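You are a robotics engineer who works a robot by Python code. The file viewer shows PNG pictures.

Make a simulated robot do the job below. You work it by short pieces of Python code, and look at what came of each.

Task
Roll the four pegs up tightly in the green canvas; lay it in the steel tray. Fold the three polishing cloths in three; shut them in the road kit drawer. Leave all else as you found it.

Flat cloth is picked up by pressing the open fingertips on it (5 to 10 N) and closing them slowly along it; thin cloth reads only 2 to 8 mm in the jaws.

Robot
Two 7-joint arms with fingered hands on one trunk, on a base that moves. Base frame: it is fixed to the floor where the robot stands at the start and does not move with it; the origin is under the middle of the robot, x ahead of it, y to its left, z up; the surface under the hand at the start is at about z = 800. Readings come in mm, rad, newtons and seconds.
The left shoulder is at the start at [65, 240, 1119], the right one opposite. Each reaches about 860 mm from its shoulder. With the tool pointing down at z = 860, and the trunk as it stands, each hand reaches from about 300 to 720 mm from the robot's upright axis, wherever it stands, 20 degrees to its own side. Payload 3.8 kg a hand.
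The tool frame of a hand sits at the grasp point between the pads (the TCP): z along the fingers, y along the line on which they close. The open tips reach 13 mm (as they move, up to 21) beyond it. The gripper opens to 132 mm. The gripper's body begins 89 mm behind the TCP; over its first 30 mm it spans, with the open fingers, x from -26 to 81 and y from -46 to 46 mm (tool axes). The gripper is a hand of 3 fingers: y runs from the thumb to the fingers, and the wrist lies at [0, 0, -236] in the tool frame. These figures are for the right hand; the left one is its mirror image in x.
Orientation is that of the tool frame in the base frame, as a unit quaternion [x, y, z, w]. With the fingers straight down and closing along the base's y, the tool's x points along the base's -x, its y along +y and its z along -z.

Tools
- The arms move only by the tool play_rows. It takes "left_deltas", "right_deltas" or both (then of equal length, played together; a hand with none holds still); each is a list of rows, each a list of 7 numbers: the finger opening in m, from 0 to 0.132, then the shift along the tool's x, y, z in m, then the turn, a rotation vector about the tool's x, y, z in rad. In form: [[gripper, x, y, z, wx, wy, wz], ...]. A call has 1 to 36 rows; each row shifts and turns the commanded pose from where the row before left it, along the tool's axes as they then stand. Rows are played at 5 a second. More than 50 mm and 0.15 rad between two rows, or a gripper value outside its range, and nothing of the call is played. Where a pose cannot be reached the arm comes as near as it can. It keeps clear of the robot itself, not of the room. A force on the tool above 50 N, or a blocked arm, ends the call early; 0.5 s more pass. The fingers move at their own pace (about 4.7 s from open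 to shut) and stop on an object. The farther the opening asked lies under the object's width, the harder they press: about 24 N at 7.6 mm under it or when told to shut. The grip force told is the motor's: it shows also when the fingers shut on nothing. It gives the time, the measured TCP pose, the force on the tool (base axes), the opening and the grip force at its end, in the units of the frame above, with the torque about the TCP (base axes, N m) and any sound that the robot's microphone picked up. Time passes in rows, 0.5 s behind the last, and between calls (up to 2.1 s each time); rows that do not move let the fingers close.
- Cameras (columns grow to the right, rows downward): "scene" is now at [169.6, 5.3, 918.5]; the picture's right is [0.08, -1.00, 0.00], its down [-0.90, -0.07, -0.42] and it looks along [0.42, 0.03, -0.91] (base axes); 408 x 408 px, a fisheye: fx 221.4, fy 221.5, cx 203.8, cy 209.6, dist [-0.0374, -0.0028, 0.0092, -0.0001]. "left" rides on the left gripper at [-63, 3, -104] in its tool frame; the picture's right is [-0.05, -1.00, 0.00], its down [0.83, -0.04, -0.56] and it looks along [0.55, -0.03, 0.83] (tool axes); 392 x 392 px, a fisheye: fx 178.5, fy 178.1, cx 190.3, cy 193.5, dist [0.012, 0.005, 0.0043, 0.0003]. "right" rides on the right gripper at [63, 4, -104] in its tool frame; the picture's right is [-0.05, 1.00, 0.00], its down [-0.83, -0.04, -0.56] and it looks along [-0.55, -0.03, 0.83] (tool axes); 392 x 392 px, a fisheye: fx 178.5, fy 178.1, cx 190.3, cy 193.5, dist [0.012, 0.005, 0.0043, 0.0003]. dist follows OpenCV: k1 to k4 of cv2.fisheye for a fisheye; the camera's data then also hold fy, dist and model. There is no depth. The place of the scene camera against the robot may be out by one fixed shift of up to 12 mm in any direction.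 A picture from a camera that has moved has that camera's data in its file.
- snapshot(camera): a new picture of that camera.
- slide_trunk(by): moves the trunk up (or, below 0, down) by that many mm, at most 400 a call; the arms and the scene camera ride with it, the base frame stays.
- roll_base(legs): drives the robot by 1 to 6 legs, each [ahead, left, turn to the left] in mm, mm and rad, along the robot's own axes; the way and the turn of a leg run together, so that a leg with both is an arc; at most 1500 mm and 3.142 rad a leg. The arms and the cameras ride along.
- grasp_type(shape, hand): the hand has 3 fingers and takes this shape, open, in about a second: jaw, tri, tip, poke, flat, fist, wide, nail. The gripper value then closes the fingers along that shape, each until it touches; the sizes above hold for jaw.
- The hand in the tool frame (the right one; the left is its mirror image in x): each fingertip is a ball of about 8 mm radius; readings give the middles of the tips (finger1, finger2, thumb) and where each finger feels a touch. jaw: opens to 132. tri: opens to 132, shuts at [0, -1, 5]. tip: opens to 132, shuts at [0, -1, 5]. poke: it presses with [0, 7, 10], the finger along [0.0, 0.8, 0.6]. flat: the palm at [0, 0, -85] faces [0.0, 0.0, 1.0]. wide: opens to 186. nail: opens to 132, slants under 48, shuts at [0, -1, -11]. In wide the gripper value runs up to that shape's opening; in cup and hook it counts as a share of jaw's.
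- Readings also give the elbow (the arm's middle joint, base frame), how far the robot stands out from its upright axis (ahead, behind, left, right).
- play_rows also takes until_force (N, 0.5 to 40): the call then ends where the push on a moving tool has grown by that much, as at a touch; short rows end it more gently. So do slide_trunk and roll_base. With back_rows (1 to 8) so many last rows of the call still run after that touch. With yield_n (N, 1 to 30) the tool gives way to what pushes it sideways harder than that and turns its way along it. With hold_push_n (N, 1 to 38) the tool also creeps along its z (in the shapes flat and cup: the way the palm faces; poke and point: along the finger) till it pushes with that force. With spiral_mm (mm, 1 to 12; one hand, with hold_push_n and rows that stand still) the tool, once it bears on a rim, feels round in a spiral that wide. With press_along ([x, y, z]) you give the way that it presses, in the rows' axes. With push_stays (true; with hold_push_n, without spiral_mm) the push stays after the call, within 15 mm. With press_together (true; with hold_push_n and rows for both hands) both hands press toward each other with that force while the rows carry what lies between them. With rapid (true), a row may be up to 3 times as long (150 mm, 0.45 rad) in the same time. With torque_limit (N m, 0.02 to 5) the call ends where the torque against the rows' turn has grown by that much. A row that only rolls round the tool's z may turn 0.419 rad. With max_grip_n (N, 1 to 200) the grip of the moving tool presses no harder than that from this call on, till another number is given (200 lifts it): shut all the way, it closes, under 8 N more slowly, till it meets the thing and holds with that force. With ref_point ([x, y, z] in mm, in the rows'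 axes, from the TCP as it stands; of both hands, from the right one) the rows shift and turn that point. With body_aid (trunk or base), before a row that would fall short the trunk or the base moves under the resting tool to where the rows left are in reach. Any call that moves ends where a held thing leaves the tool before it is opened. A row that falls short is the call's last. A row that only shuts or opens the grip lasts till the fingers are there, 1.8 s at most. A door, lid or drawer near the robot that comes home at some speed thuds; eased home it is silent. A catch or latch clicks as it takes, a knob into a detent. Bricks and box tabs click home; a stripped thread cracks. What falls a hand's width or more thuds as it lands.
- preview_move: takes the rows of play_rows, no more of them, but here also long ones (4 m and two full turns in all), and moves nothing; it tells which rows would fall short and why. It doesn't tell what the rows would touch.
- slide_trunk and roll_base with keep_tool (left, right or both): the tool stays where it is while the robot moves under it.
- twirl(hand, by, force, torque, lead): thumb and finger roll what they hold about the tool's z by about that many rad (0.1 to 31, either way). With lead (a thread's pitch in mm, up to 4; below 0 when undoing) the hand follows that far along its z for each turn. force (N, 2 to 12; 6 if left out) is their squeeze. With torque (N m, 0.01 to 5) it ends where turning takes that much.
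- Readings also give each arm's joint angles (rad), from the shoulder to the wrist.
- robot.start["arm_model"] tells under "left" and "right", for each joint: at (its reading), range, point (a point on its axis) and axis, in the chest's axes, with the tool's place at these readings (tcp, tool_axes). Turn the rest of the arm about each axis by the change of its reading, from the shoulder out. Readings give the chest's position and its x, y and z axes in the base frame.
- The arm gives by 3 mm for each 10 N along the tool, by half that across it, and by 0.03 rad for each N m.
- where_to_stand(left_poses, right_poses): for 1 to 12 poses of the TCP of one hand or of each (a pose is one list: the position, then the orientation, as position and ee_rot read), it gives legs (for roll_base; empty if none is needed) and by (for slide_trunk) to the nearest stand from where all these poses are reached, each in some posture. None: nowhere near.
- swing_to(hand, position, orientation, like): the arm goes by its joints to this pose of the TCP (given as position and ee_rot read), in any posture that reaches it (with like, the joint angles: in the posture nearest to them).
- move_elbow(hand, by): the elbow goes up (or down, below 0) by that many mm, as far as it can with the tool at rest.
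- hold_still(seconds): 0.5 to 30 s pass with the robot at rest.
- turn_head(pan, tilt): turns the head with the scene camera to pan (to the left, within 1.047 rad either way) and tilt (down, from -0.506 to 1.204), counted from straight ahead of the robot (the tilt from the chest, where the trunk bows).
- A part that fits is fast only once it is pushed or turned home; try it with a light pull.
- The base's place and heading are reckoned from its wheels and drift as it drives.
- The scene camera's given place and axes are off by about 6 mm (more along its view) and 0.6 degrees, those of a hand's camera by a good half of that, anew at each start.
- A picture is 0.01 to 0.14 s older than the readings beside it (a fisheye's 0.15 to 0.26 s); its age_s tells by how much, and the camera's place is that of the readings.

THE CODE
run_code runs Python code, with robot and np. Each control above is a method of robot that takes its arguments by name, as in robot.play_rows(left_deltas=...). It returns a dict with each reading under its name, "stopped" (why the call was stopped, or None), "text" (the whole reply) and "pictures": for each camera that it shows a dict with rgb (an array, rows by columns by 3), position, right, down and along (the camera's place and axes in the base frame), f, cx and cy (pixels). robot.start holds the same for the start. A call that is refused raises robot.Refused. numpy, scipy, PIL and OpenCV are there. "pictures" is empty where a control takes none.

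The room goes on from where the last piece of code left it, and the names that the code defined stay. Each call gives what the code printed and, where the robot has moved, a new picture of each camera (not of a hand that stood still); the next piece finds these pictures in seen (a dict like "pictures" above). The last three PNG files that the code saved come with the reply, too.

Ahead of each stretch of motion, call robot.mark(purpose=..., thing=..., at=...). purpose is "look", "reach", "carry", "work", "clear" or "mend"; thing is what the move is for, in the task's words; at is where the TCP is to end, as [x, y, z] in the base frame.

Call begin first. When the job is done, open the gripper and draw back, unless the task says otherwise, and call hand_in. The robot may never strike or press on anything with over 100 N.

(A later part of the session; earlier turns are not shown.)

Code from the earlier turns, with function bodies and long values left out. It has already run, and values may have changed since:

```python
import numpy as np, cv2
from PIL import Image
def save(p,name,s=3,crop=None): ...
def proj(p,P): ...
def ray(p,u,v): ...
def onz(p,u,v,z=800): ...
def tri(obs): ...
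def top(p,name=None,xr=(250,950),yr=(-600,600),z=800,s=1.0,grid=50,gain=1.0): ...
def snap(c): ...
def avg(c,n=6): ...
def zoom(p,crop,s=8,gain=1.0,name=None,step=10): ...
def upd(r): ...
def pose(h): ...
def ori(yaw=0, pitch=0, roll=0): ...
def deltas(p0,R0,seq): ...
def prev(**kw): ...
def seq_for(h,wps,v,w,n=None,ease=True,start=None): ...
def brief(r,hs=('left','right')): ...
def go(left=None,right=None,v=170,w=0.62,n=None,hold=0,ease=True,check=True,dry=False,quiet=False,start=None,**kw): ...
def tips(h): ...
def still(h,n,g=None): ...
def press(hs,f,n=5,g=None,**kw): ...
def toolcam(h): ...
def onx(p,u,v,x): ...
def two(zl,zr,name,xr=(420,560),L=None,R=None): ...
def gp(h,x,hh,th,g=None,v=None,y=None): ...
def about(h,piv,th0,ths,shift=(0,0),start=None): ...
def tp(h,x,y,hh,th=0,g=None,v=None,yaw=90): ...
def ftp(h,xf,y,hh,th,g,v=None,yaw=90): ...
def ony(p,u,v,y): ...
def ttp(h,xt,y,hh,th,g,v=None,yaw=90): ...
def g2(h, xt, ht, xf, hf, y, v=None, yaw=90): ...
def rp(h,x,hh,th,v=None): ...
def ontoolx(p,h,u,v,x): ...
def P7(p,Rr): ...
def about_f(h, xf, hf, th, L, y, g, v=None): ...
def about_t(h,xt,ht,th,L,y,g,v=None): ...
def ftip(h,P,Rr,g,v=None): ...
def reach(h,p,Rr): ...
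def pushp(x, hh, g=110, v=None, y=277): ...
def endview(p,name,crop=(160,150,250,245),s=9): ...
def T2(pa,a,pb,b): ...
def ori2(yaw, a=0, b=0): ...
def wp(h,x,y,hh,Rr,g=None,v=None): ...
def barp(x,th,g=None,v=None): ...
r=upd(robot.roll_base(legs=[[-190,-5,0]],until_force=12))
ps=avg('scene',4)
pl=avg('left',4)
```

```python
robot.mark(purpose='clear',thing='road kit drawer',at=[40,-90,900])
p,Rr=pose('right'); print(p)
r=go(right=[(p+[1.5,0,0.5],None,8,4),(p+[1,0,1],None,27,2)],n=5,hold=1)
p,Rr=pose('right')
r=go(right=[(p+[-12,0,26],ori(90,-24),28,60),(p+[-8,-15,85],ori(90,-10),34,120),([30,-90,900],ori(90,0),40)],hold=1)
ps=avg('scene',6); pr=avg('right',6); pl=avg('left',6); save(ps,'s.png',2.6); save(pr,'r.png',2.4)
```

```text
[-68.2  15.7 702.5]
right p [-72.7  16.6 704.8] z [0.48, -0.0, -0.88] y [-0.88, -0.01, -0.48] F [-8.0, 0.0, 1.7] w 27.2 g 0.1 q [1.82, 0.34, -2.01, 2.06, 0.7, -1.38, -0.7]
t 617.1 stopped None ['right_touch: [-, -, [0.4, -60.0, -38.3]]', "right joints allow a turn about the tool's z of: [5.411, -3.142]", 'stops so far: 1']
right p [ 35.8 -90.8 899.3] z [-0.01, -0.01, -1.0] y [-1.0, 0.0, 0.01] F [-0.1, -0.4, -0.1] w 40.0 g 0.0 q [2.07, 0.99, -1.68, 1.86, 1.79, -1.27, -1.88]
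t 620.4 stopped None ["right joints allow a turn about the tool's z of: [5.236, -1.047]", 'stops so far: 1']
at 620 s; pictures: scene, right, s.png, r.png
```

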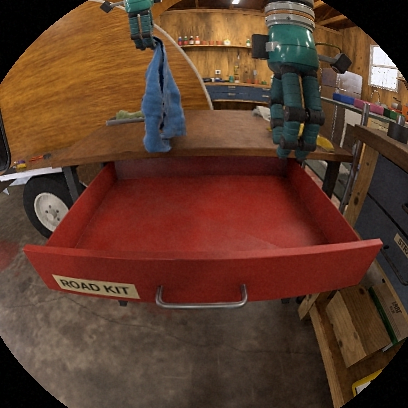

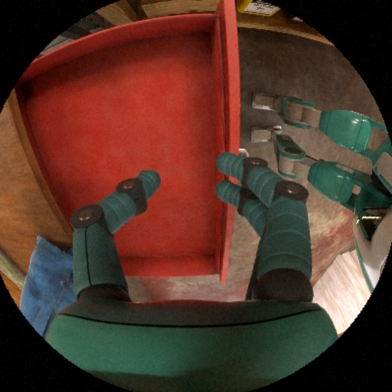

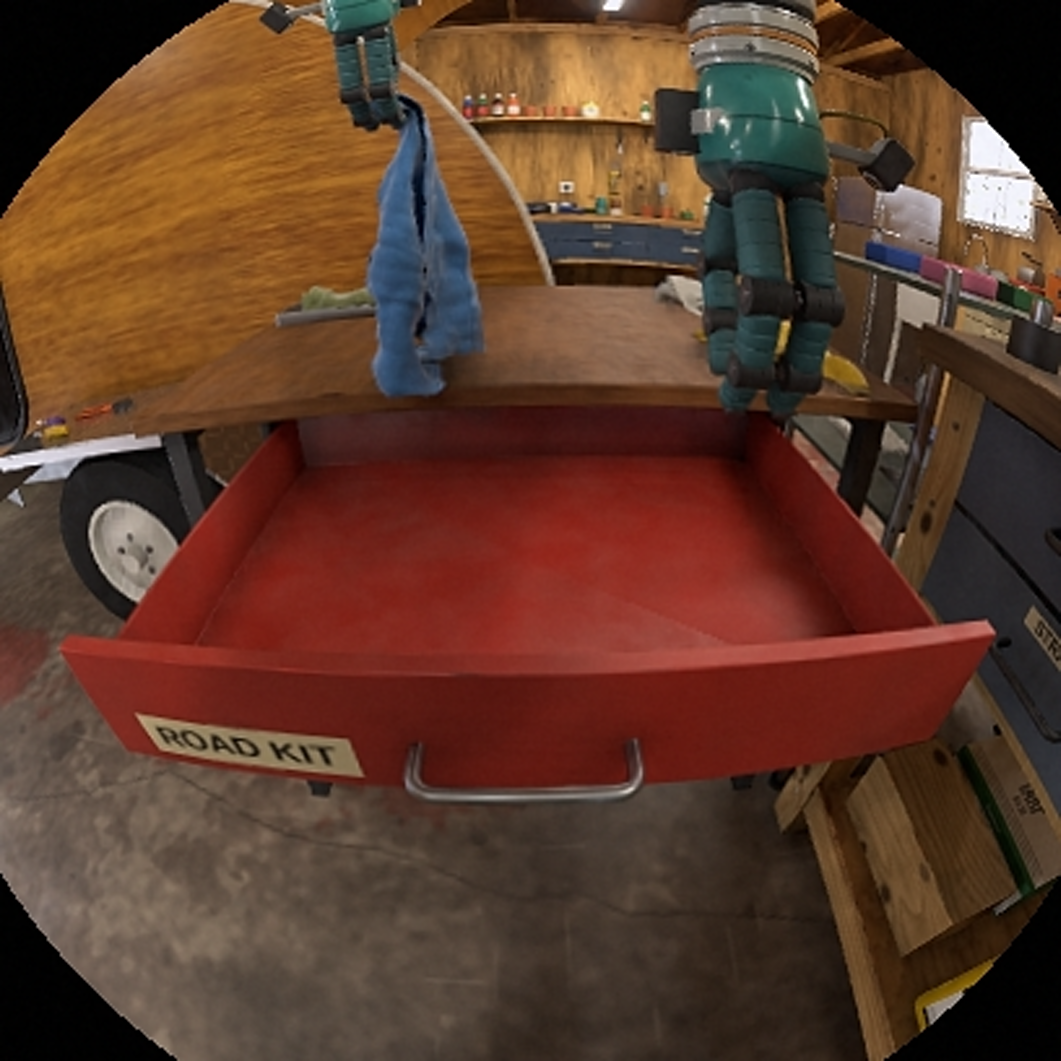

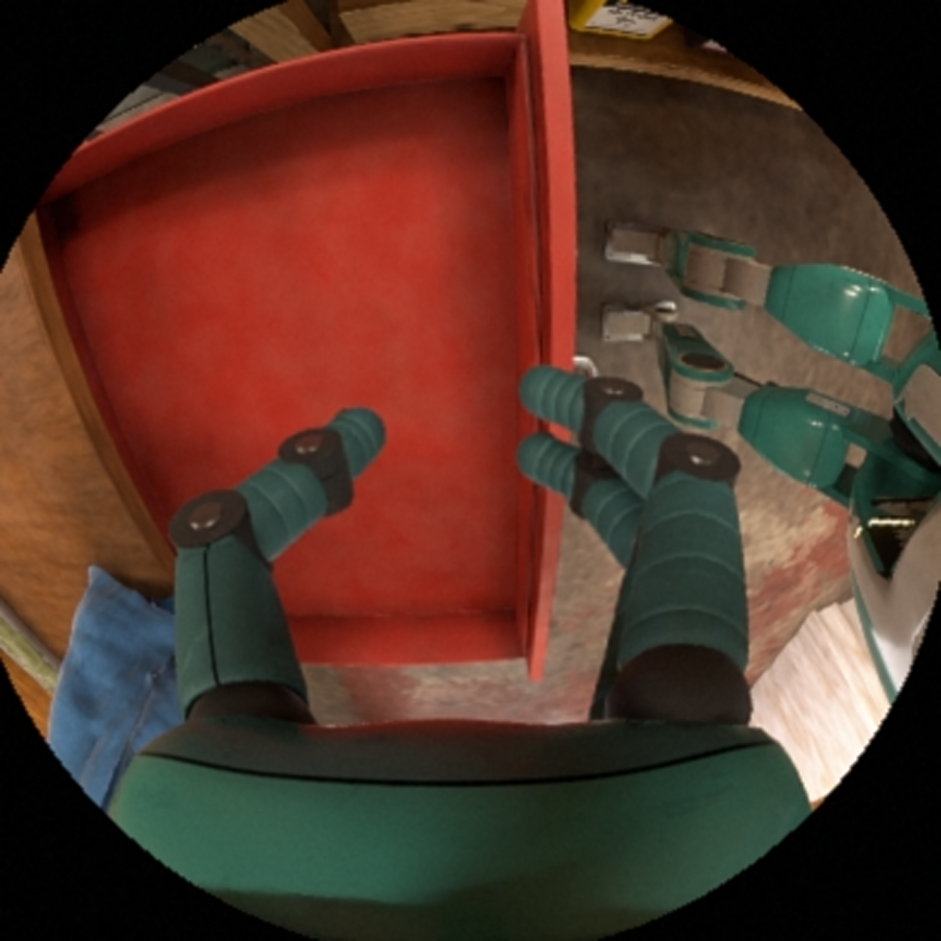

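```python
print('back right floor',T2(ps,(287,177),pr,(25,99)))
print('panel left top',T2(ps,(24,248.5),pr,(225.5,283)),'box left top front',T2(ps,(46,245),pr,(218,274)))
for z in (670,680):
    print(z,'BL',np.round(onz(ps,116.5,179.2,z)),'BR',np.round(onz(ps,287,177,z)),'| BR',np.round(onz(pr,25,99,z)),'FR',np.round(onz(pr,210.4,32.5,z)),'FL',np.round(onz(pr,215,255,z)))
print('table edge',np.round(onz(pr,8,100,801)),np.round(onz(pr,35,175,801)),np.round(onz(ps,200,147,801)))
ps=avg('scene',10); pl=avg('left',8)
zoom(ps,(125,25,205,160),7,1.4,'a.png'); zoom(pl,(80,85,220,230),6,1.7,'b.png')
```

```text
back right floor (array([ 353.8, -216.1,  703.4]), 21.8)
panel left top (array([-43.3, 327.3, 757.2]), 4.2) box left top front (array([-19.7, 288.4, 747.8]), 6.8)
670 BL [383. 313. 670.] BR [ 409. -250.  670.] | BR [ 401. -215.  670.] FR [ -10. -259.  670.] FL [-20. 296. 670.]
680 BL [363. 303. 680.] BR [ 388. -241.  680.] | BR [ 390. -213.  680.] FR [  -9. -255.  680.] FL [-19. 283. 680.]
table edge [ 296. -202.  801.] [290. -74. 801.] [290.  34. 801.]
at 620 s; pictures: a.png, b.png
```

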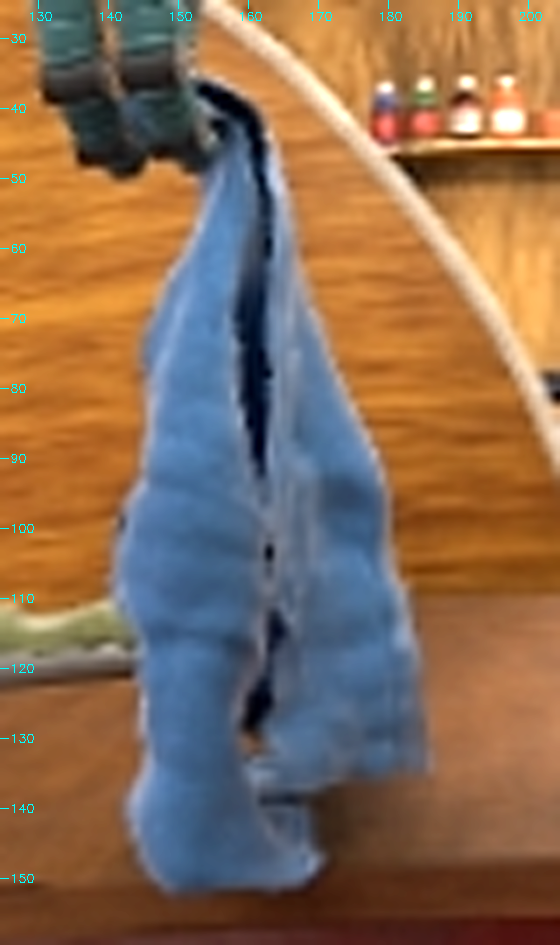

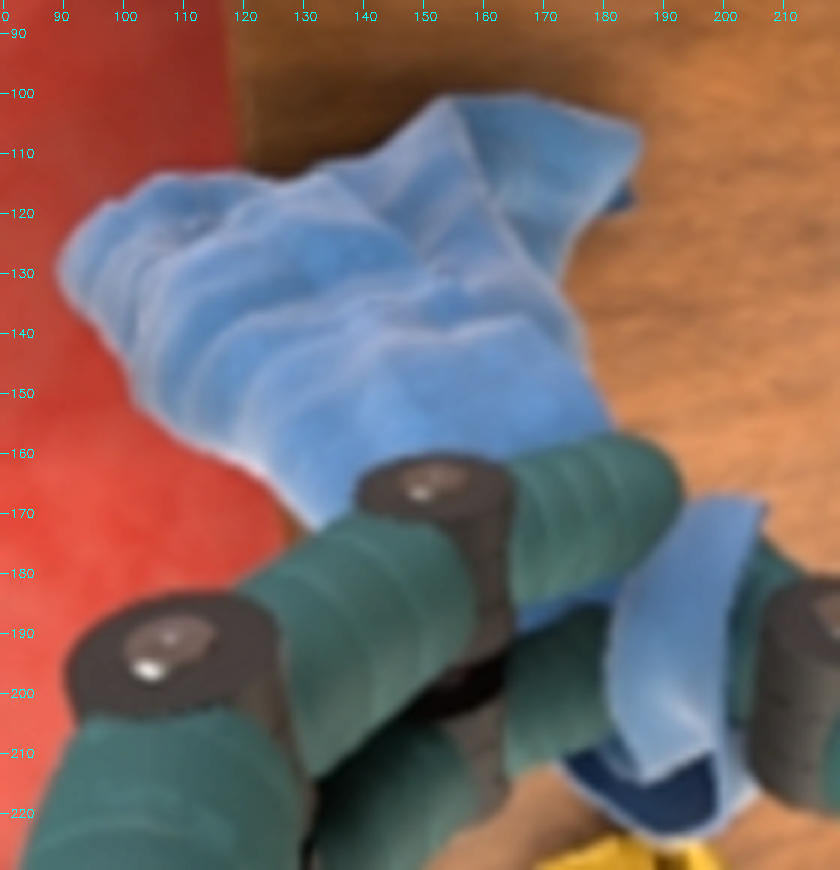

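```python
robot.mark(purpose='carry',thing='blue polishing cloth',at=[120,120,1140])
r=go(left=[([250,136,1130],ori(90,-24),None),([170,126,1146],ori(90,-8),None),([120,120,1146],ori(90,0),None)],right=[([80,-100,905],ori(90,0,22),44),([110,-70,900],ori(90,0,38),44)],v=70,hold=4)
r=upd(robot.turn_head(pan=0.1,tilt=0.42))
ps=avg('scene',8); pr=avg('right',8); pl=avg('left',6)
save(ps,'s.png',2.6); save(pr,'r.png',2.6); zoom(pl,(120,80,260,240),6,1.7,'b.png')
```

```text
left p [ 120.3  120.1 1146. ] z [0.0, -0.0, -1.0] y [-1.0, 0.0, 0.0] F [0.1, 0.1, -0.3] w 1.1 g 5.6 q [2.45, 0.81, -1.66, 1.11, -1.0, 1.73, 0.78]
right p [109.7 -69.6 899.3] z [0.01, 0.62, -0.79] y [-1.0, 0.0, -0.0] F [-0.5, -0.7, -0.5] w 43.7 g 0.0 q [1.72, 1.14, -1.43, 1.62, 2.15, -0.89, -2.51]
t 624.4 stopped None ['left_mean force: [-0.07, 0.08, -0.38]', 'right_mean force: [-0.29, -0.77, -0.39]', "left joints allow a turn about the tool's z of: [3.84, -2.443]", "right joints allow a turn about the tool's z of: [5.934, -0.524]", 'stops so far: 1']
at 626 s; pictures: scene, right, left, s.png, r.png, b.png
```

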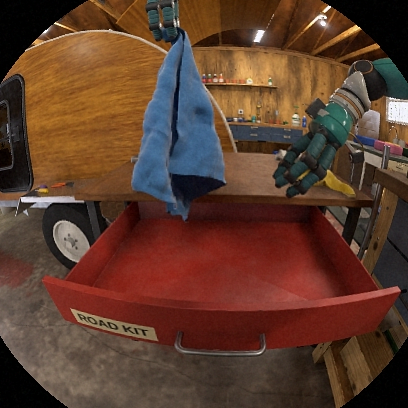

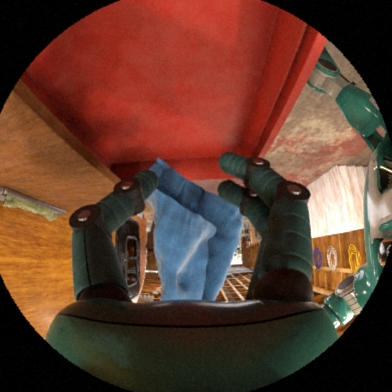

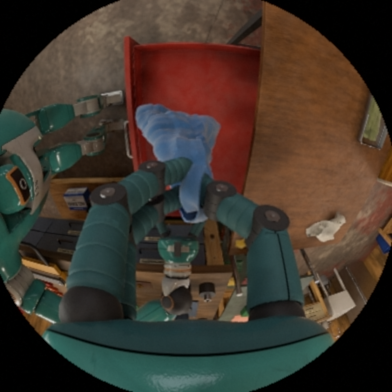

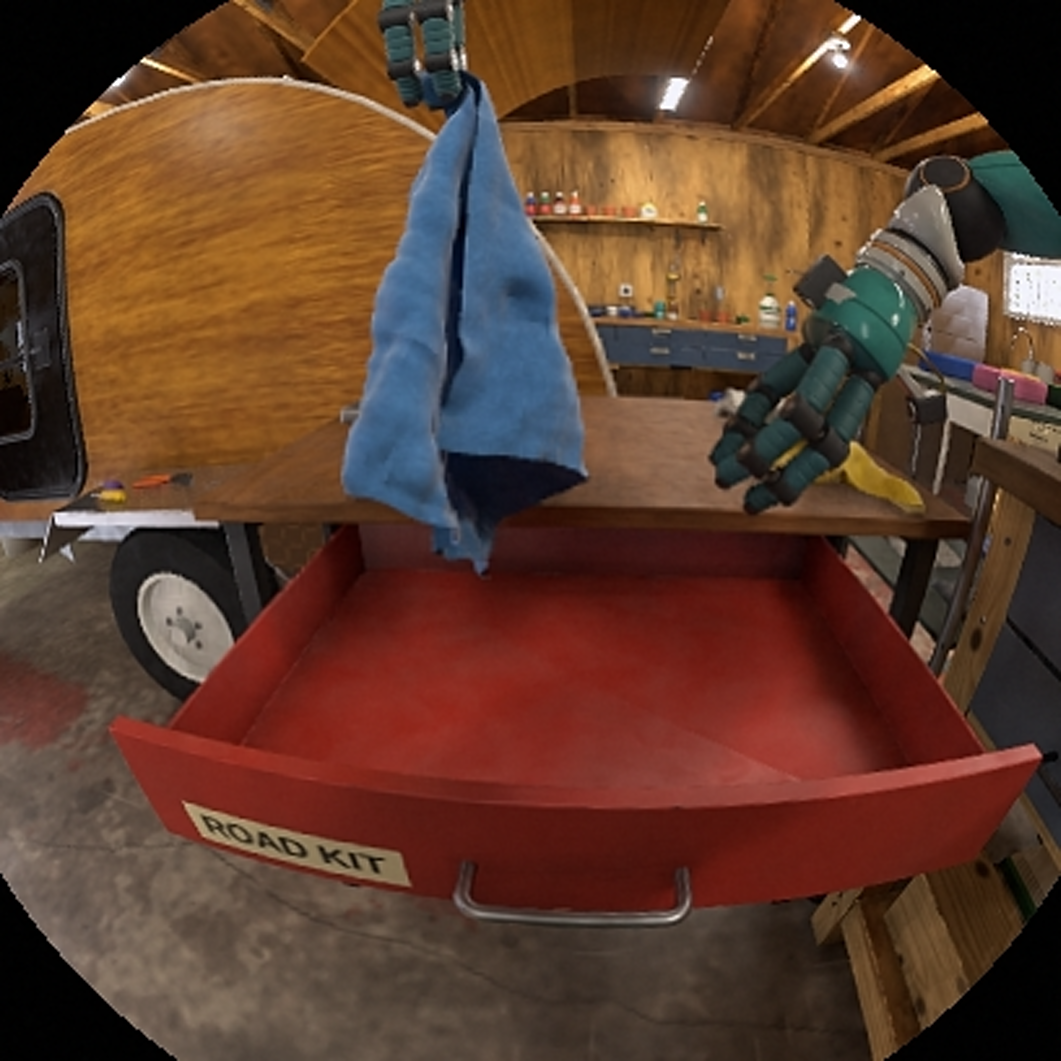

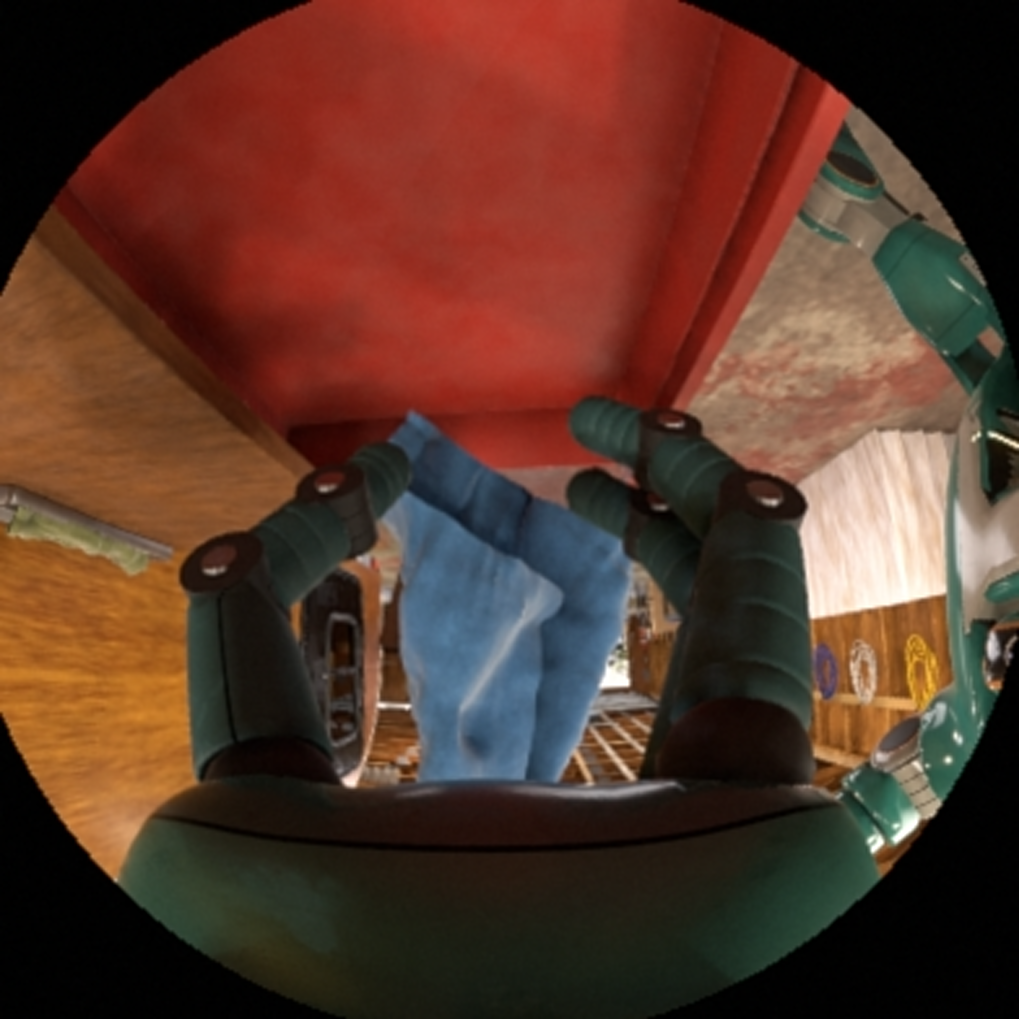

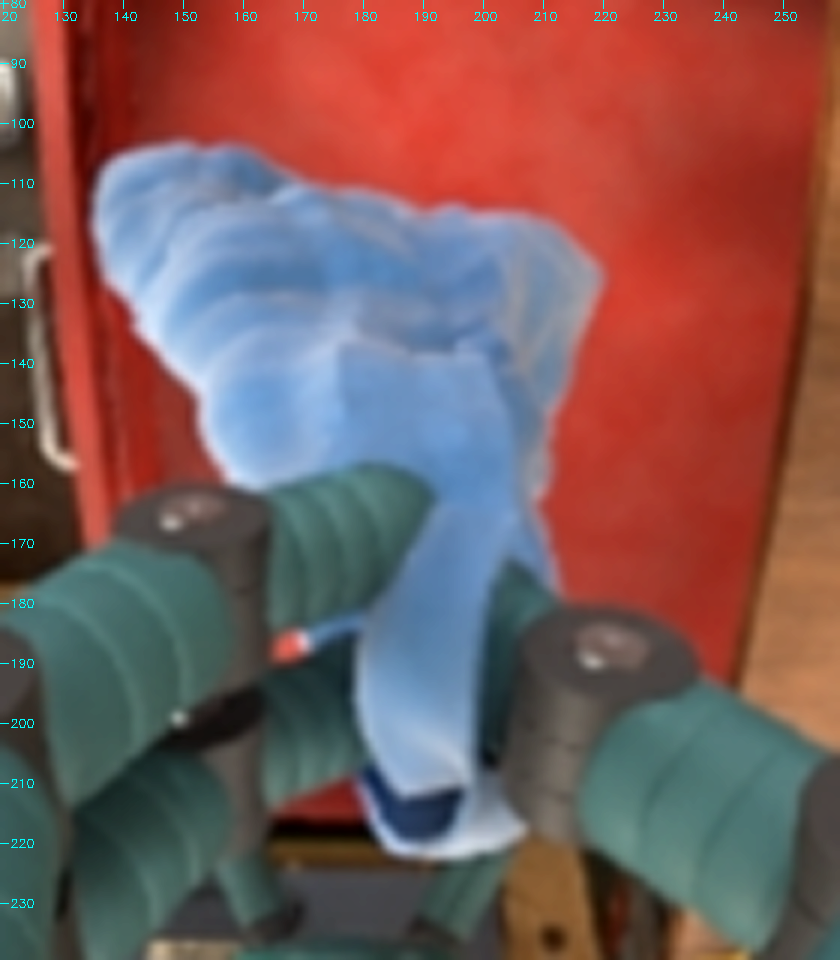

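```python
ps=avg('scene',14); pr=avg('right',14)
zoom(ps,(125,120,235,230),9,1.4,'a.png')
im=zoom(pr,(135,150,255,305),7,1.5); Image.fromarray(im).save('b.png')
print(ps['position'],pr['position'])
```

```text
[-223.1   26.1  988.7] [ 106.1 -183.4  941.2]
at 626 s; pictures: a.png, b.png
```

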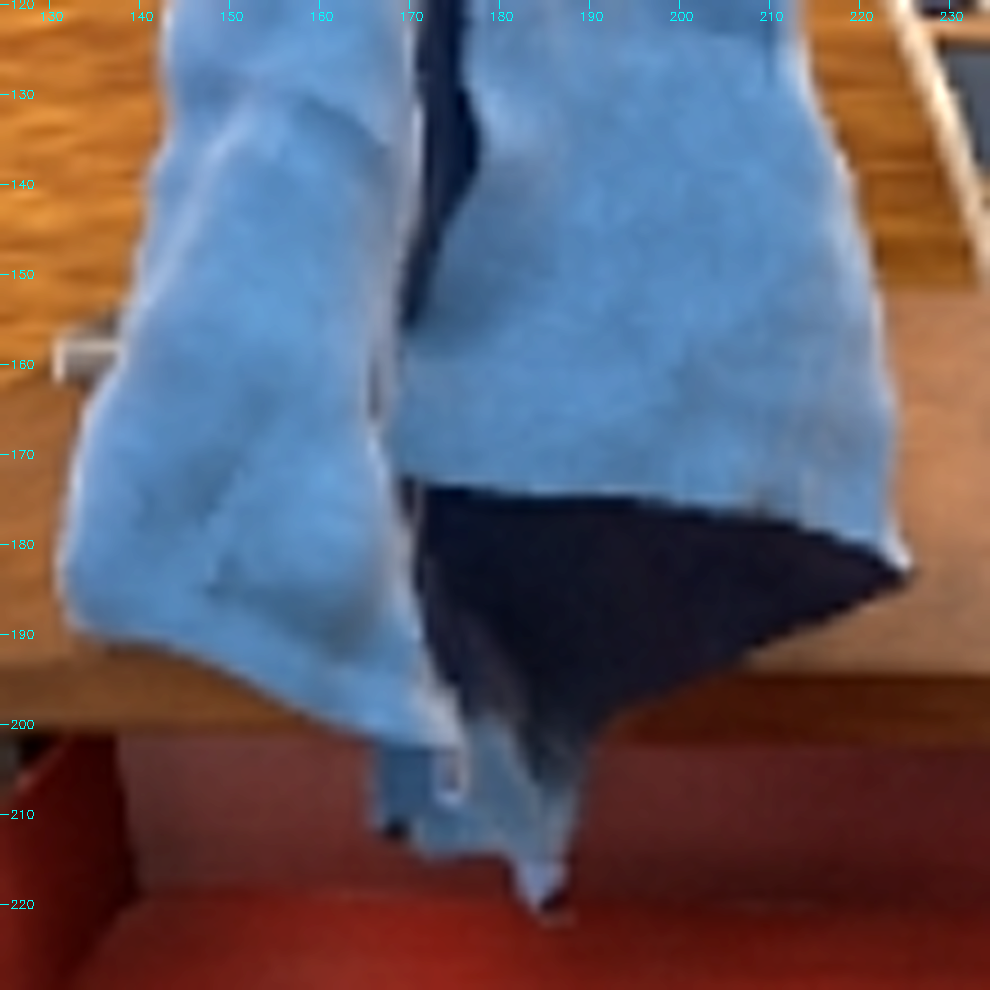

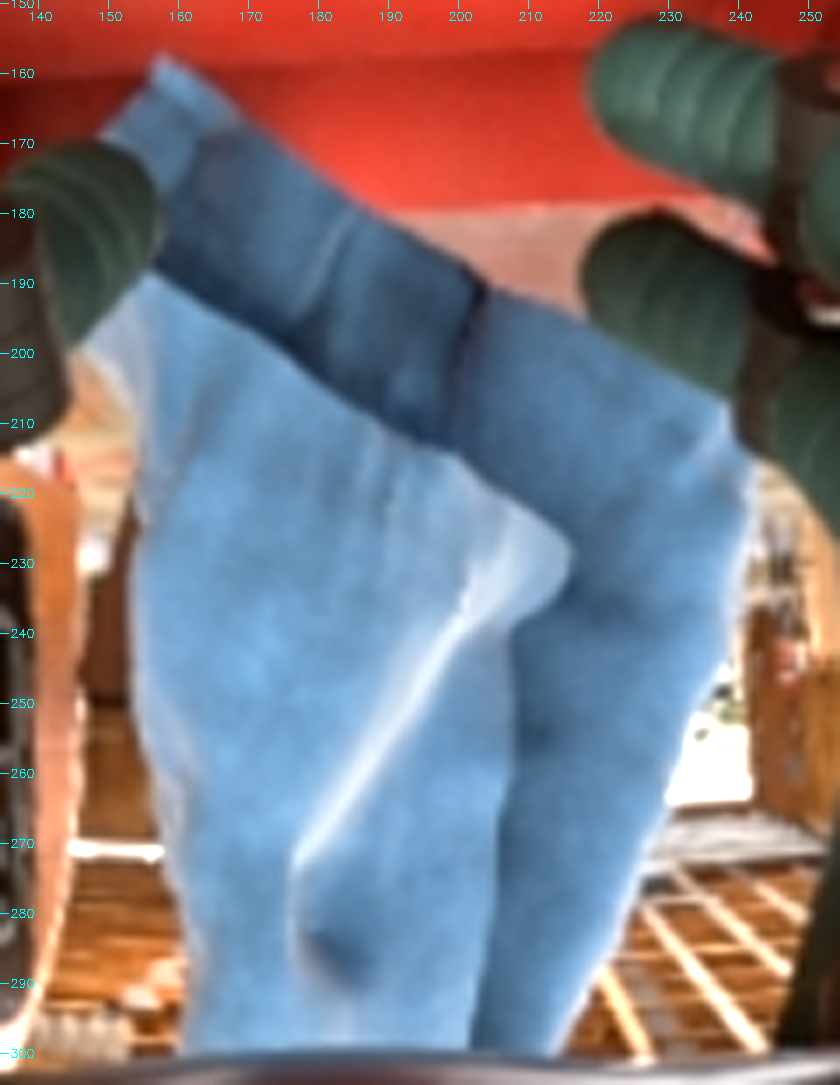

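```python
for nm,a,b in [('A',(168,173),(216,229)),('A2',(200,175),(200,215)),('fold',(226,183),(156,188)),('fold2',(226,183),(190,210)),('fold3',(226,183),(146,198)),('B',(175,208),(204,190)),('B2',(175,203),(242,215)),('left fold',(132,188),(242,215)),('tip',(185,221),(157,157)),('edge',(177,135),(207,262)),('edge2',(177,135),(205,290))]:
    print(nm,T2(ps,a,pr,b))
# epipolar curves of scene points drawn in the right picture
im=zoom(pr,(125,150,255,305),7,1.5).copy()
for (u,v),col in (((168,173),(255,0,0)),((226,183),(255,255,0)),((175,208),(0,255,0)),((132,188),(255,0,255)),((200,175),(255,128,0)),((177,135),(255,255,255))):
    for x in range(20,200,10):
        P=onx(ps,u,v,x); uv=proj(pr,P)[0]; c=(int((uv[0]-125+.5)*7),int((uv[1]-150+.5)*7))
        cv2.circle(im,c,3,col,-1)
        if x%40==0: cv2.putText(im,str(x),(c[0]+4,c[1]-4),0,0.45,col,1)
Image.fromarray(im).save('b.png')
```

```text
A (array([ 75.6, 112.9, 908.2]), 1.7)
A2 (array([102.9,  69.4, 895.2]), 8.6)
fold (array([158.8,  29.3, 866.4]), 9.2)
fold2 (array([113.6,  30.7, 888.5]), 6.9)
fold3 (array([170.6,  31.4, 870.9]), 6.7)
B (array([ 93.6, 109. , 842.8]), 6.9)
B2 (array([ 32.3,  93.9, 885.4]), 8.4)
left fold (array([ 23.5, 146.1, 891.2]), 23.2)
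tip (array([180.2, 110.9, 773.1]), 11.0)
edge (array([ 93.1, 102.3, 961.7]), 1.7)
edge2 (array([ 94.9,  97.3, 983.3]), 42.8)
at 626 s; pictures: b.png
```

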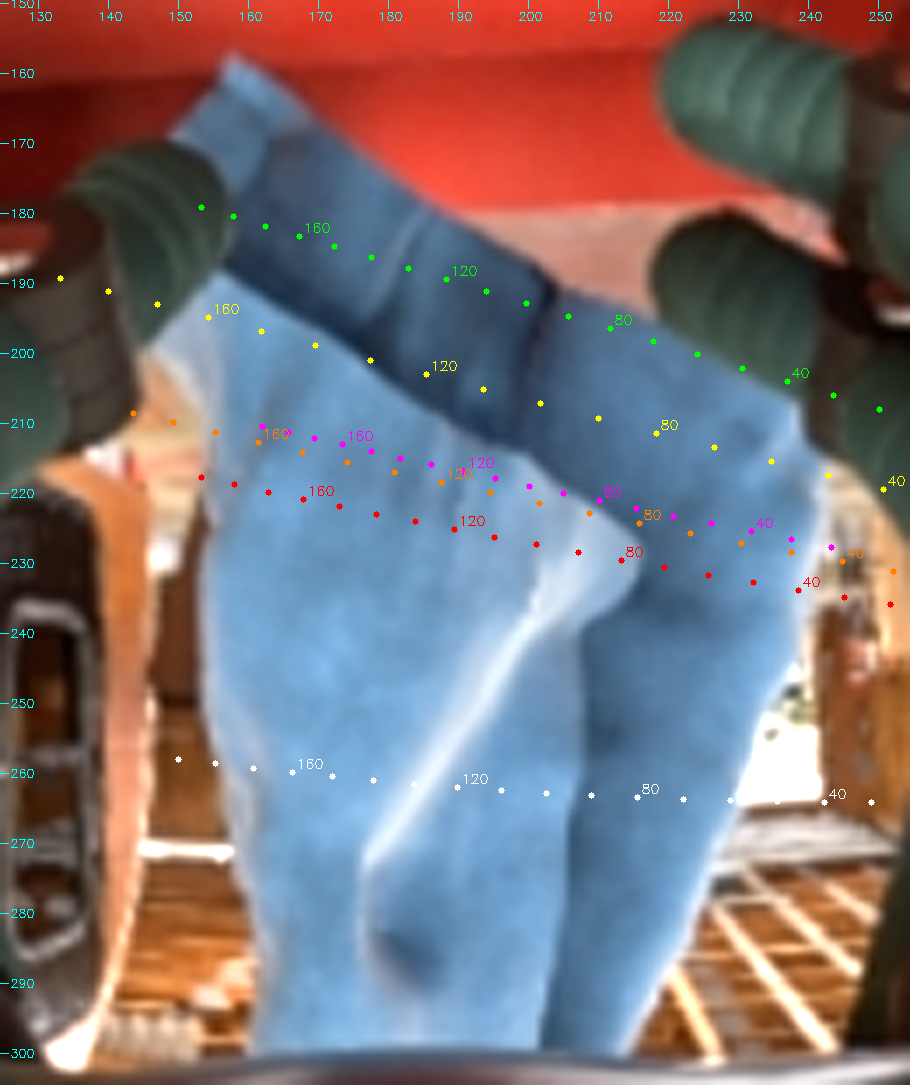

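```python
RB=ori(90,0,70)
G=np.array([38,108,893.]); zt=RB.apply([0,0,1])
R=[([70,-20,912],ori(90,0,56),40),(G-zt*62,RB,36)]
go(right=R+[(G-zt*4.5,RB,36)],dry=True)
robot.mark(purpose='reach',thing='second corner of the blue polishing cloth',at=[38,50,914])
r=go(right=R,hold=2); print(r['right_elbow'])
ps=avg('scene',8); pr2=avg('right',8)
zoom(ps,(125,110,265,230),7,1.4,'a.png'); save(pr2,'r.png',2.6)
```

```text
PREVIEW n=9: every row is in reach
right p [ 38.2  49.7 915.4] z [-0.0, 0.94, -0.34] y [-1.0, -0.0, -0.0] F [-0.7, -0.8, -0.5] w 35.3 g 0.0 q [1.24, 0.99, -1.03, 1.83, 2.24, -0.56, -2.68]
t 627.7 stopped None ['left_mean force: [-0.09, 0.11, -0.2]', 'right_mean force: [-0.72, -0.95, -0.24]', "right joints allow a turn about the tool's z of: [6.109, -0.524]", 'stops so far: 1']
[-125.9, -420.8, 1023.0]
at 628 s; pictures: scene, right, a.png, r.png
```

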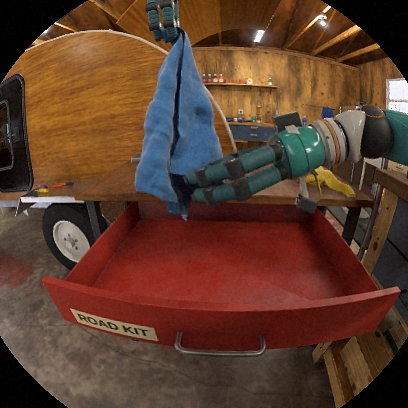

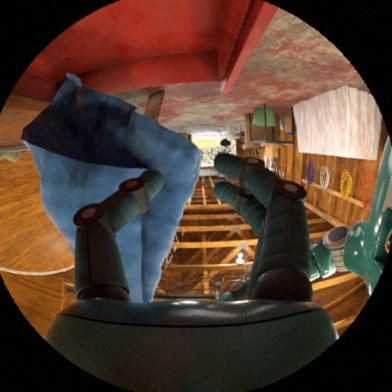

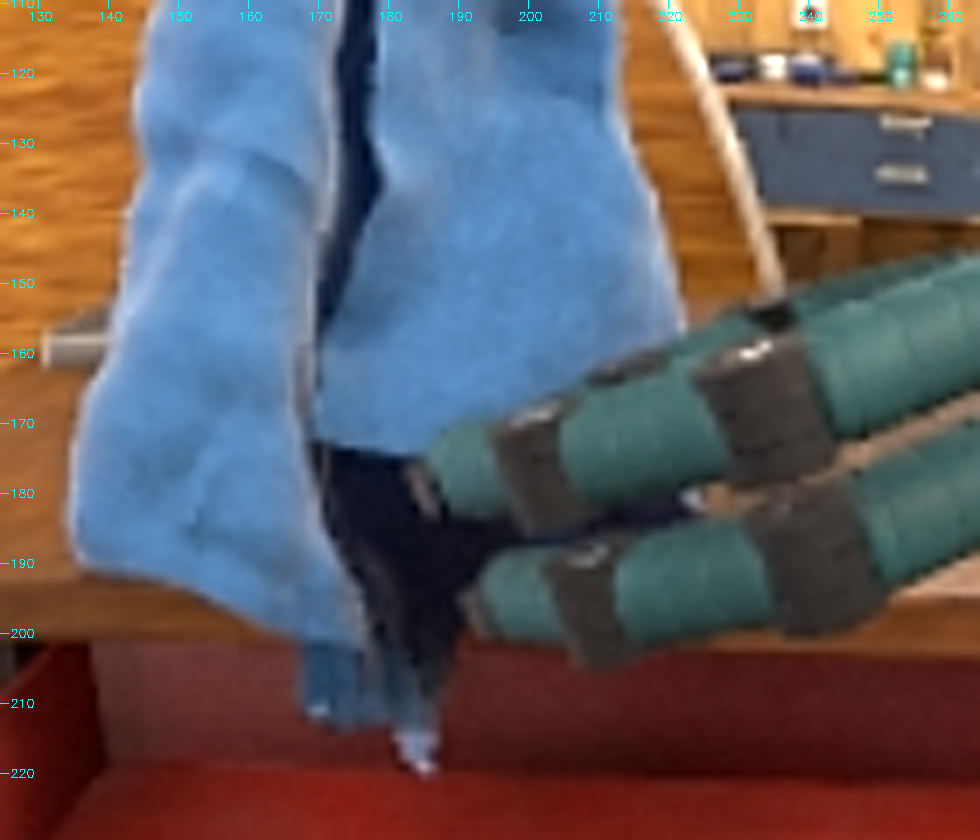

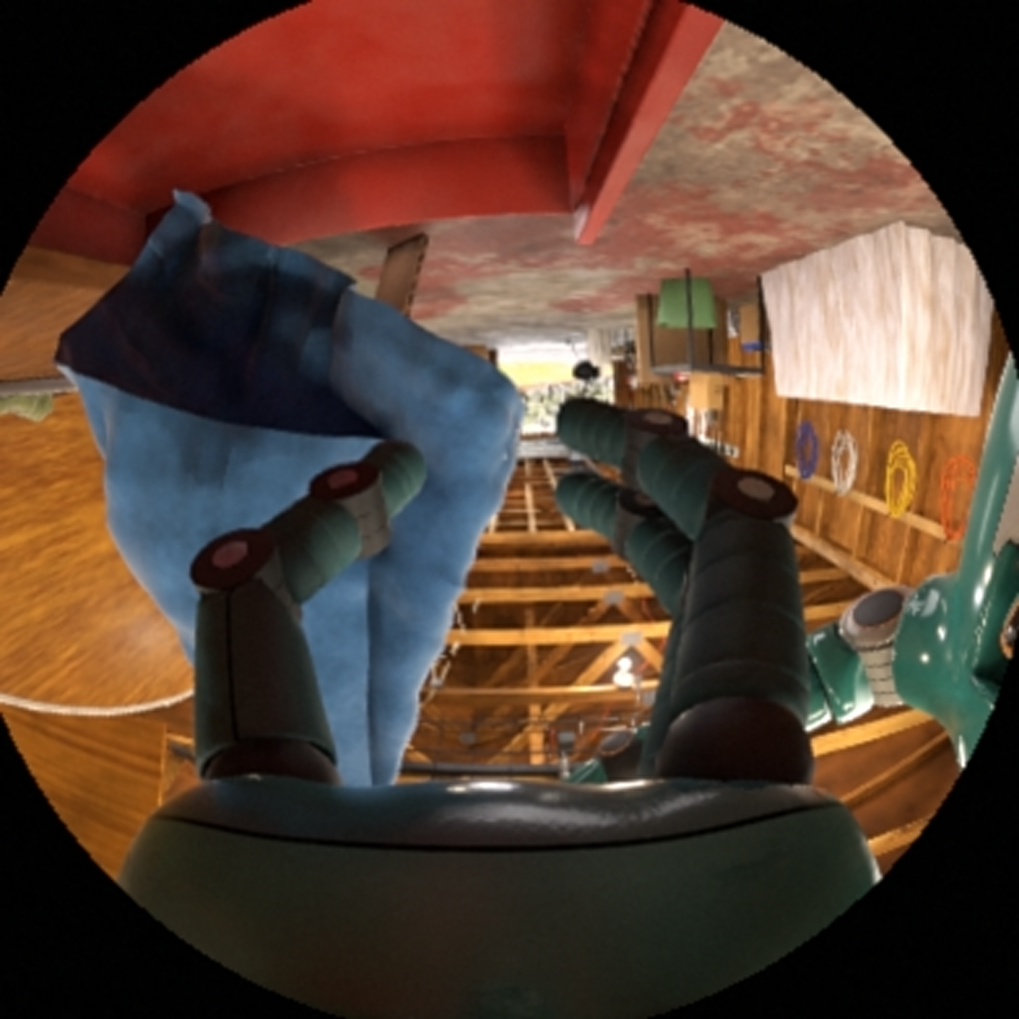

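```python
import time
ps=avg('scene',4); pr2=avg('right',4); pl=avg('left',4)
save(ps,'s.png',2); save(pr2,'r.png',2); save(pl,'l.png',2)
print(pose('left'),pose('right'))
```

```text
(array([ 120.3,  120. , 1146.1]), Rotation.from_matrix(array([[ 0., -1.,  0.],
                            [-1.,  0., -0.],
                            [ 0.,  0., -1.]]))) (array([ 38.2,  49.7, 915.4]), Rotation.from_matrix(array([[ 0. , -1. , -0. ],
                            [-0.3, -0. ,  0.9],
                            [-0.9, -0. , -0.3]])))
at 628 s; pictures: s.png, r.png, l.png
```

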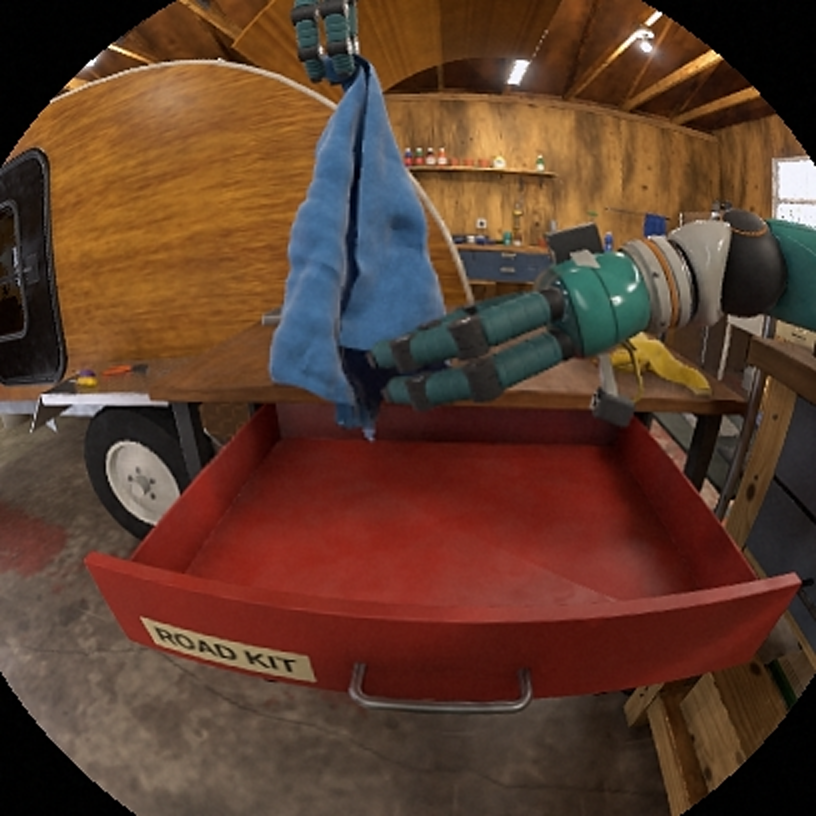

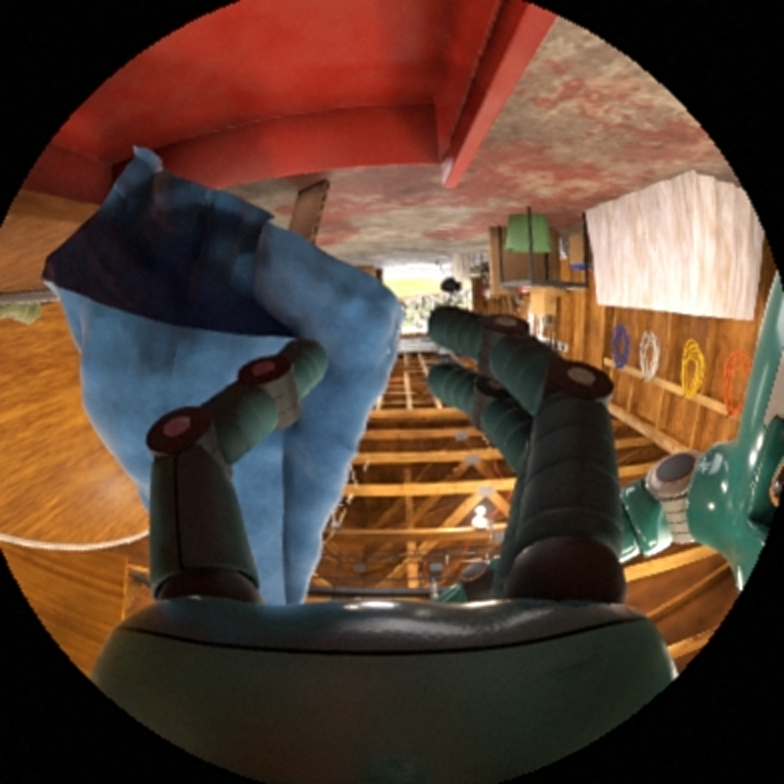

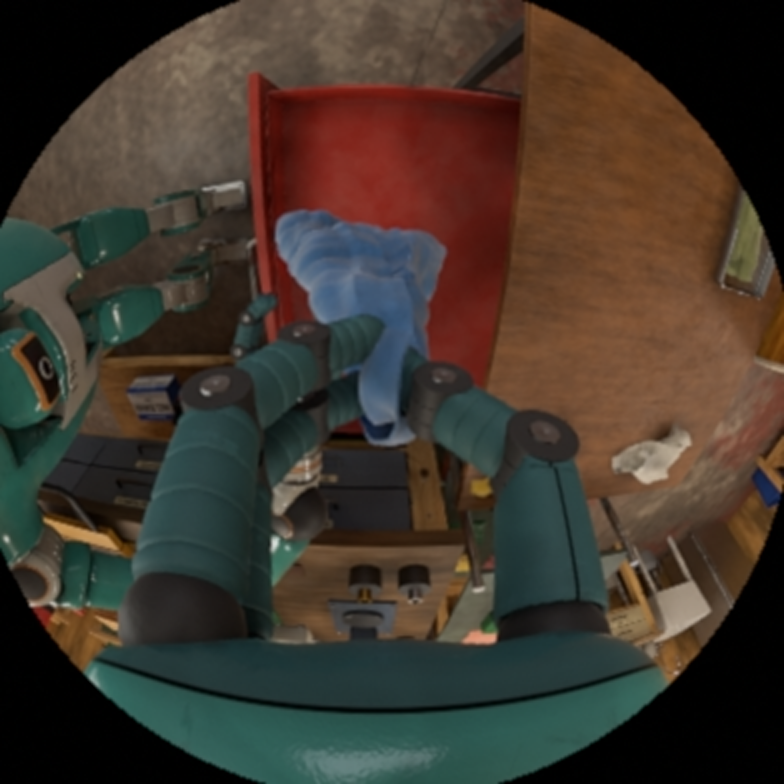

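```python
zoom(ps,(125,130,225,230),8,1.5,'a.png'); zoom(pr2,(110,90,240,220),6,1.4,'b.png')
print(T2(ps,(177,202),pr2,(195,147)))
print(tips('right'))
try:
    zoom(pr,(100,60,260,220),5,1.4,'c.png')
except Exception as e: print(e)
```

```text
(array([ 33. ,  90.5, 885.2]), 4.9)
[[ 12.4  49.8 902.2]
 [ 12.2  59.  924.7]
 [ 65.8  53.2 913.7]]
at 628 s; pictures: a.png, b.png, c.png
```

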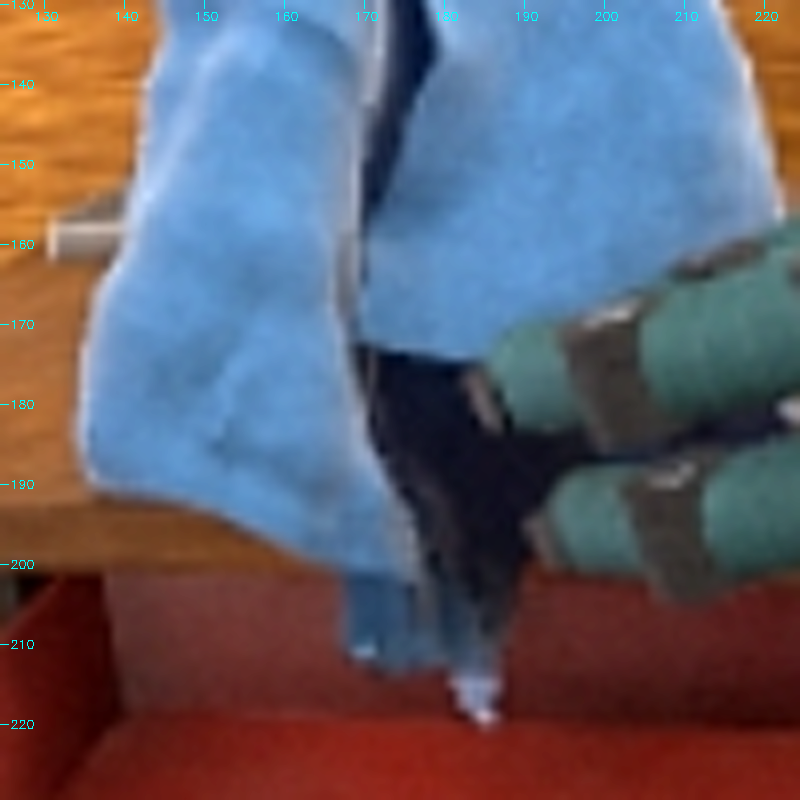

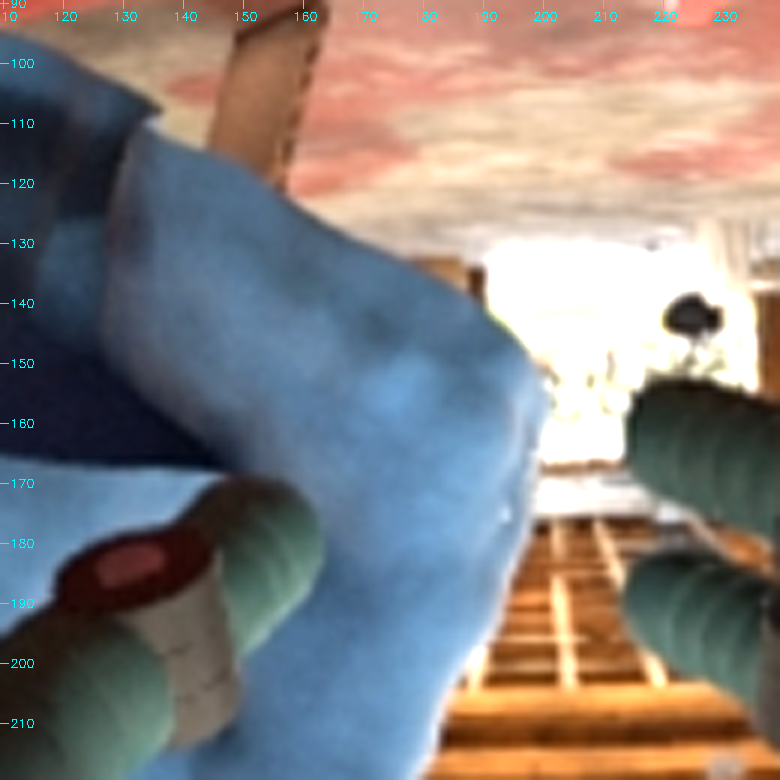

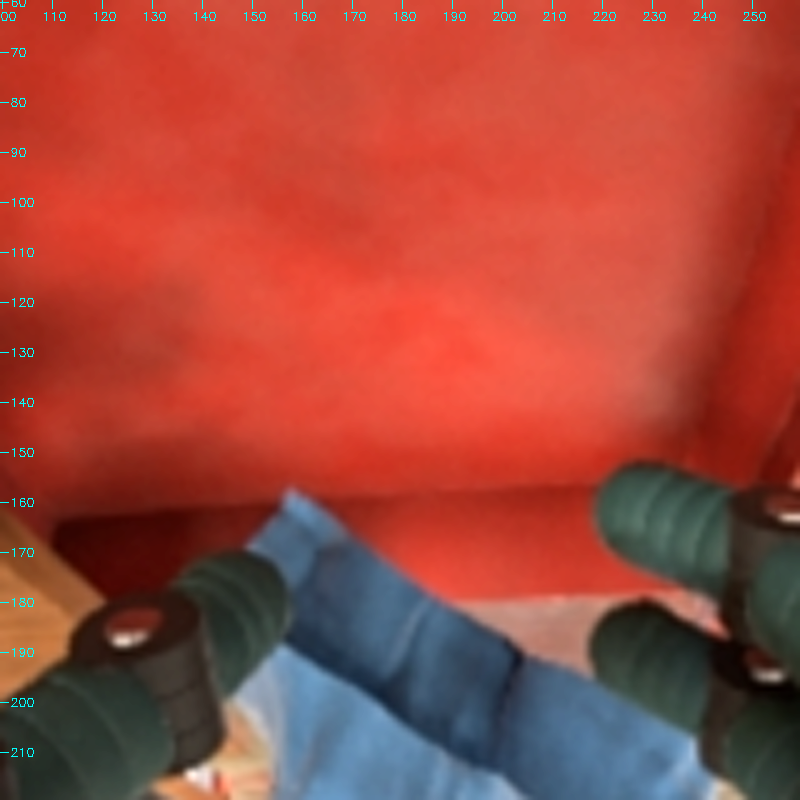

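```python
print('B?',T2(ps,(177,202),pr2,(133,110)))
print('fold?',T2(ps,(136,190),pr2,(198,150)))
print('fold? left cam',T2(ps,(136,190),pl,(141,109)), T2(pr2,(198,150),pl,(141,109)))
print('tip',T2(ps,(185,220),pr2,(69,74)))
print('old', T2(pr,(203,190),pr2,(133,110)), T2(pr,(203,190),ps,(177,202)))
zoom(pr2,(10,60,230,310),4,1.5,'b.png',20)
zoom(pr,(100,140,290,330),5,1.4,'c.png',10)
zoom(pl,(120,90,240,230),6,1.4,'a.png',10)
```

```text
B? (array([ 96. , 106.4, 850. ]), 11.7)
fold? (array([ 31.1, 146.3, 894. ]), 7.7)
fold? left cam (array([ 24.2, 142.1, 900.6]), 0.6) (array([ 26.1, 140.9, 891.4]), 8.2)
tip (array([183.2, 113.2, 778.6]), 2.6)
old (array([ 94. , 103.9, 843.1]), 4.0) (array([ 96.7, 104.8, 848.3]), 15.1)
at 628 s; pictures: b.png, c.png, a.png
```

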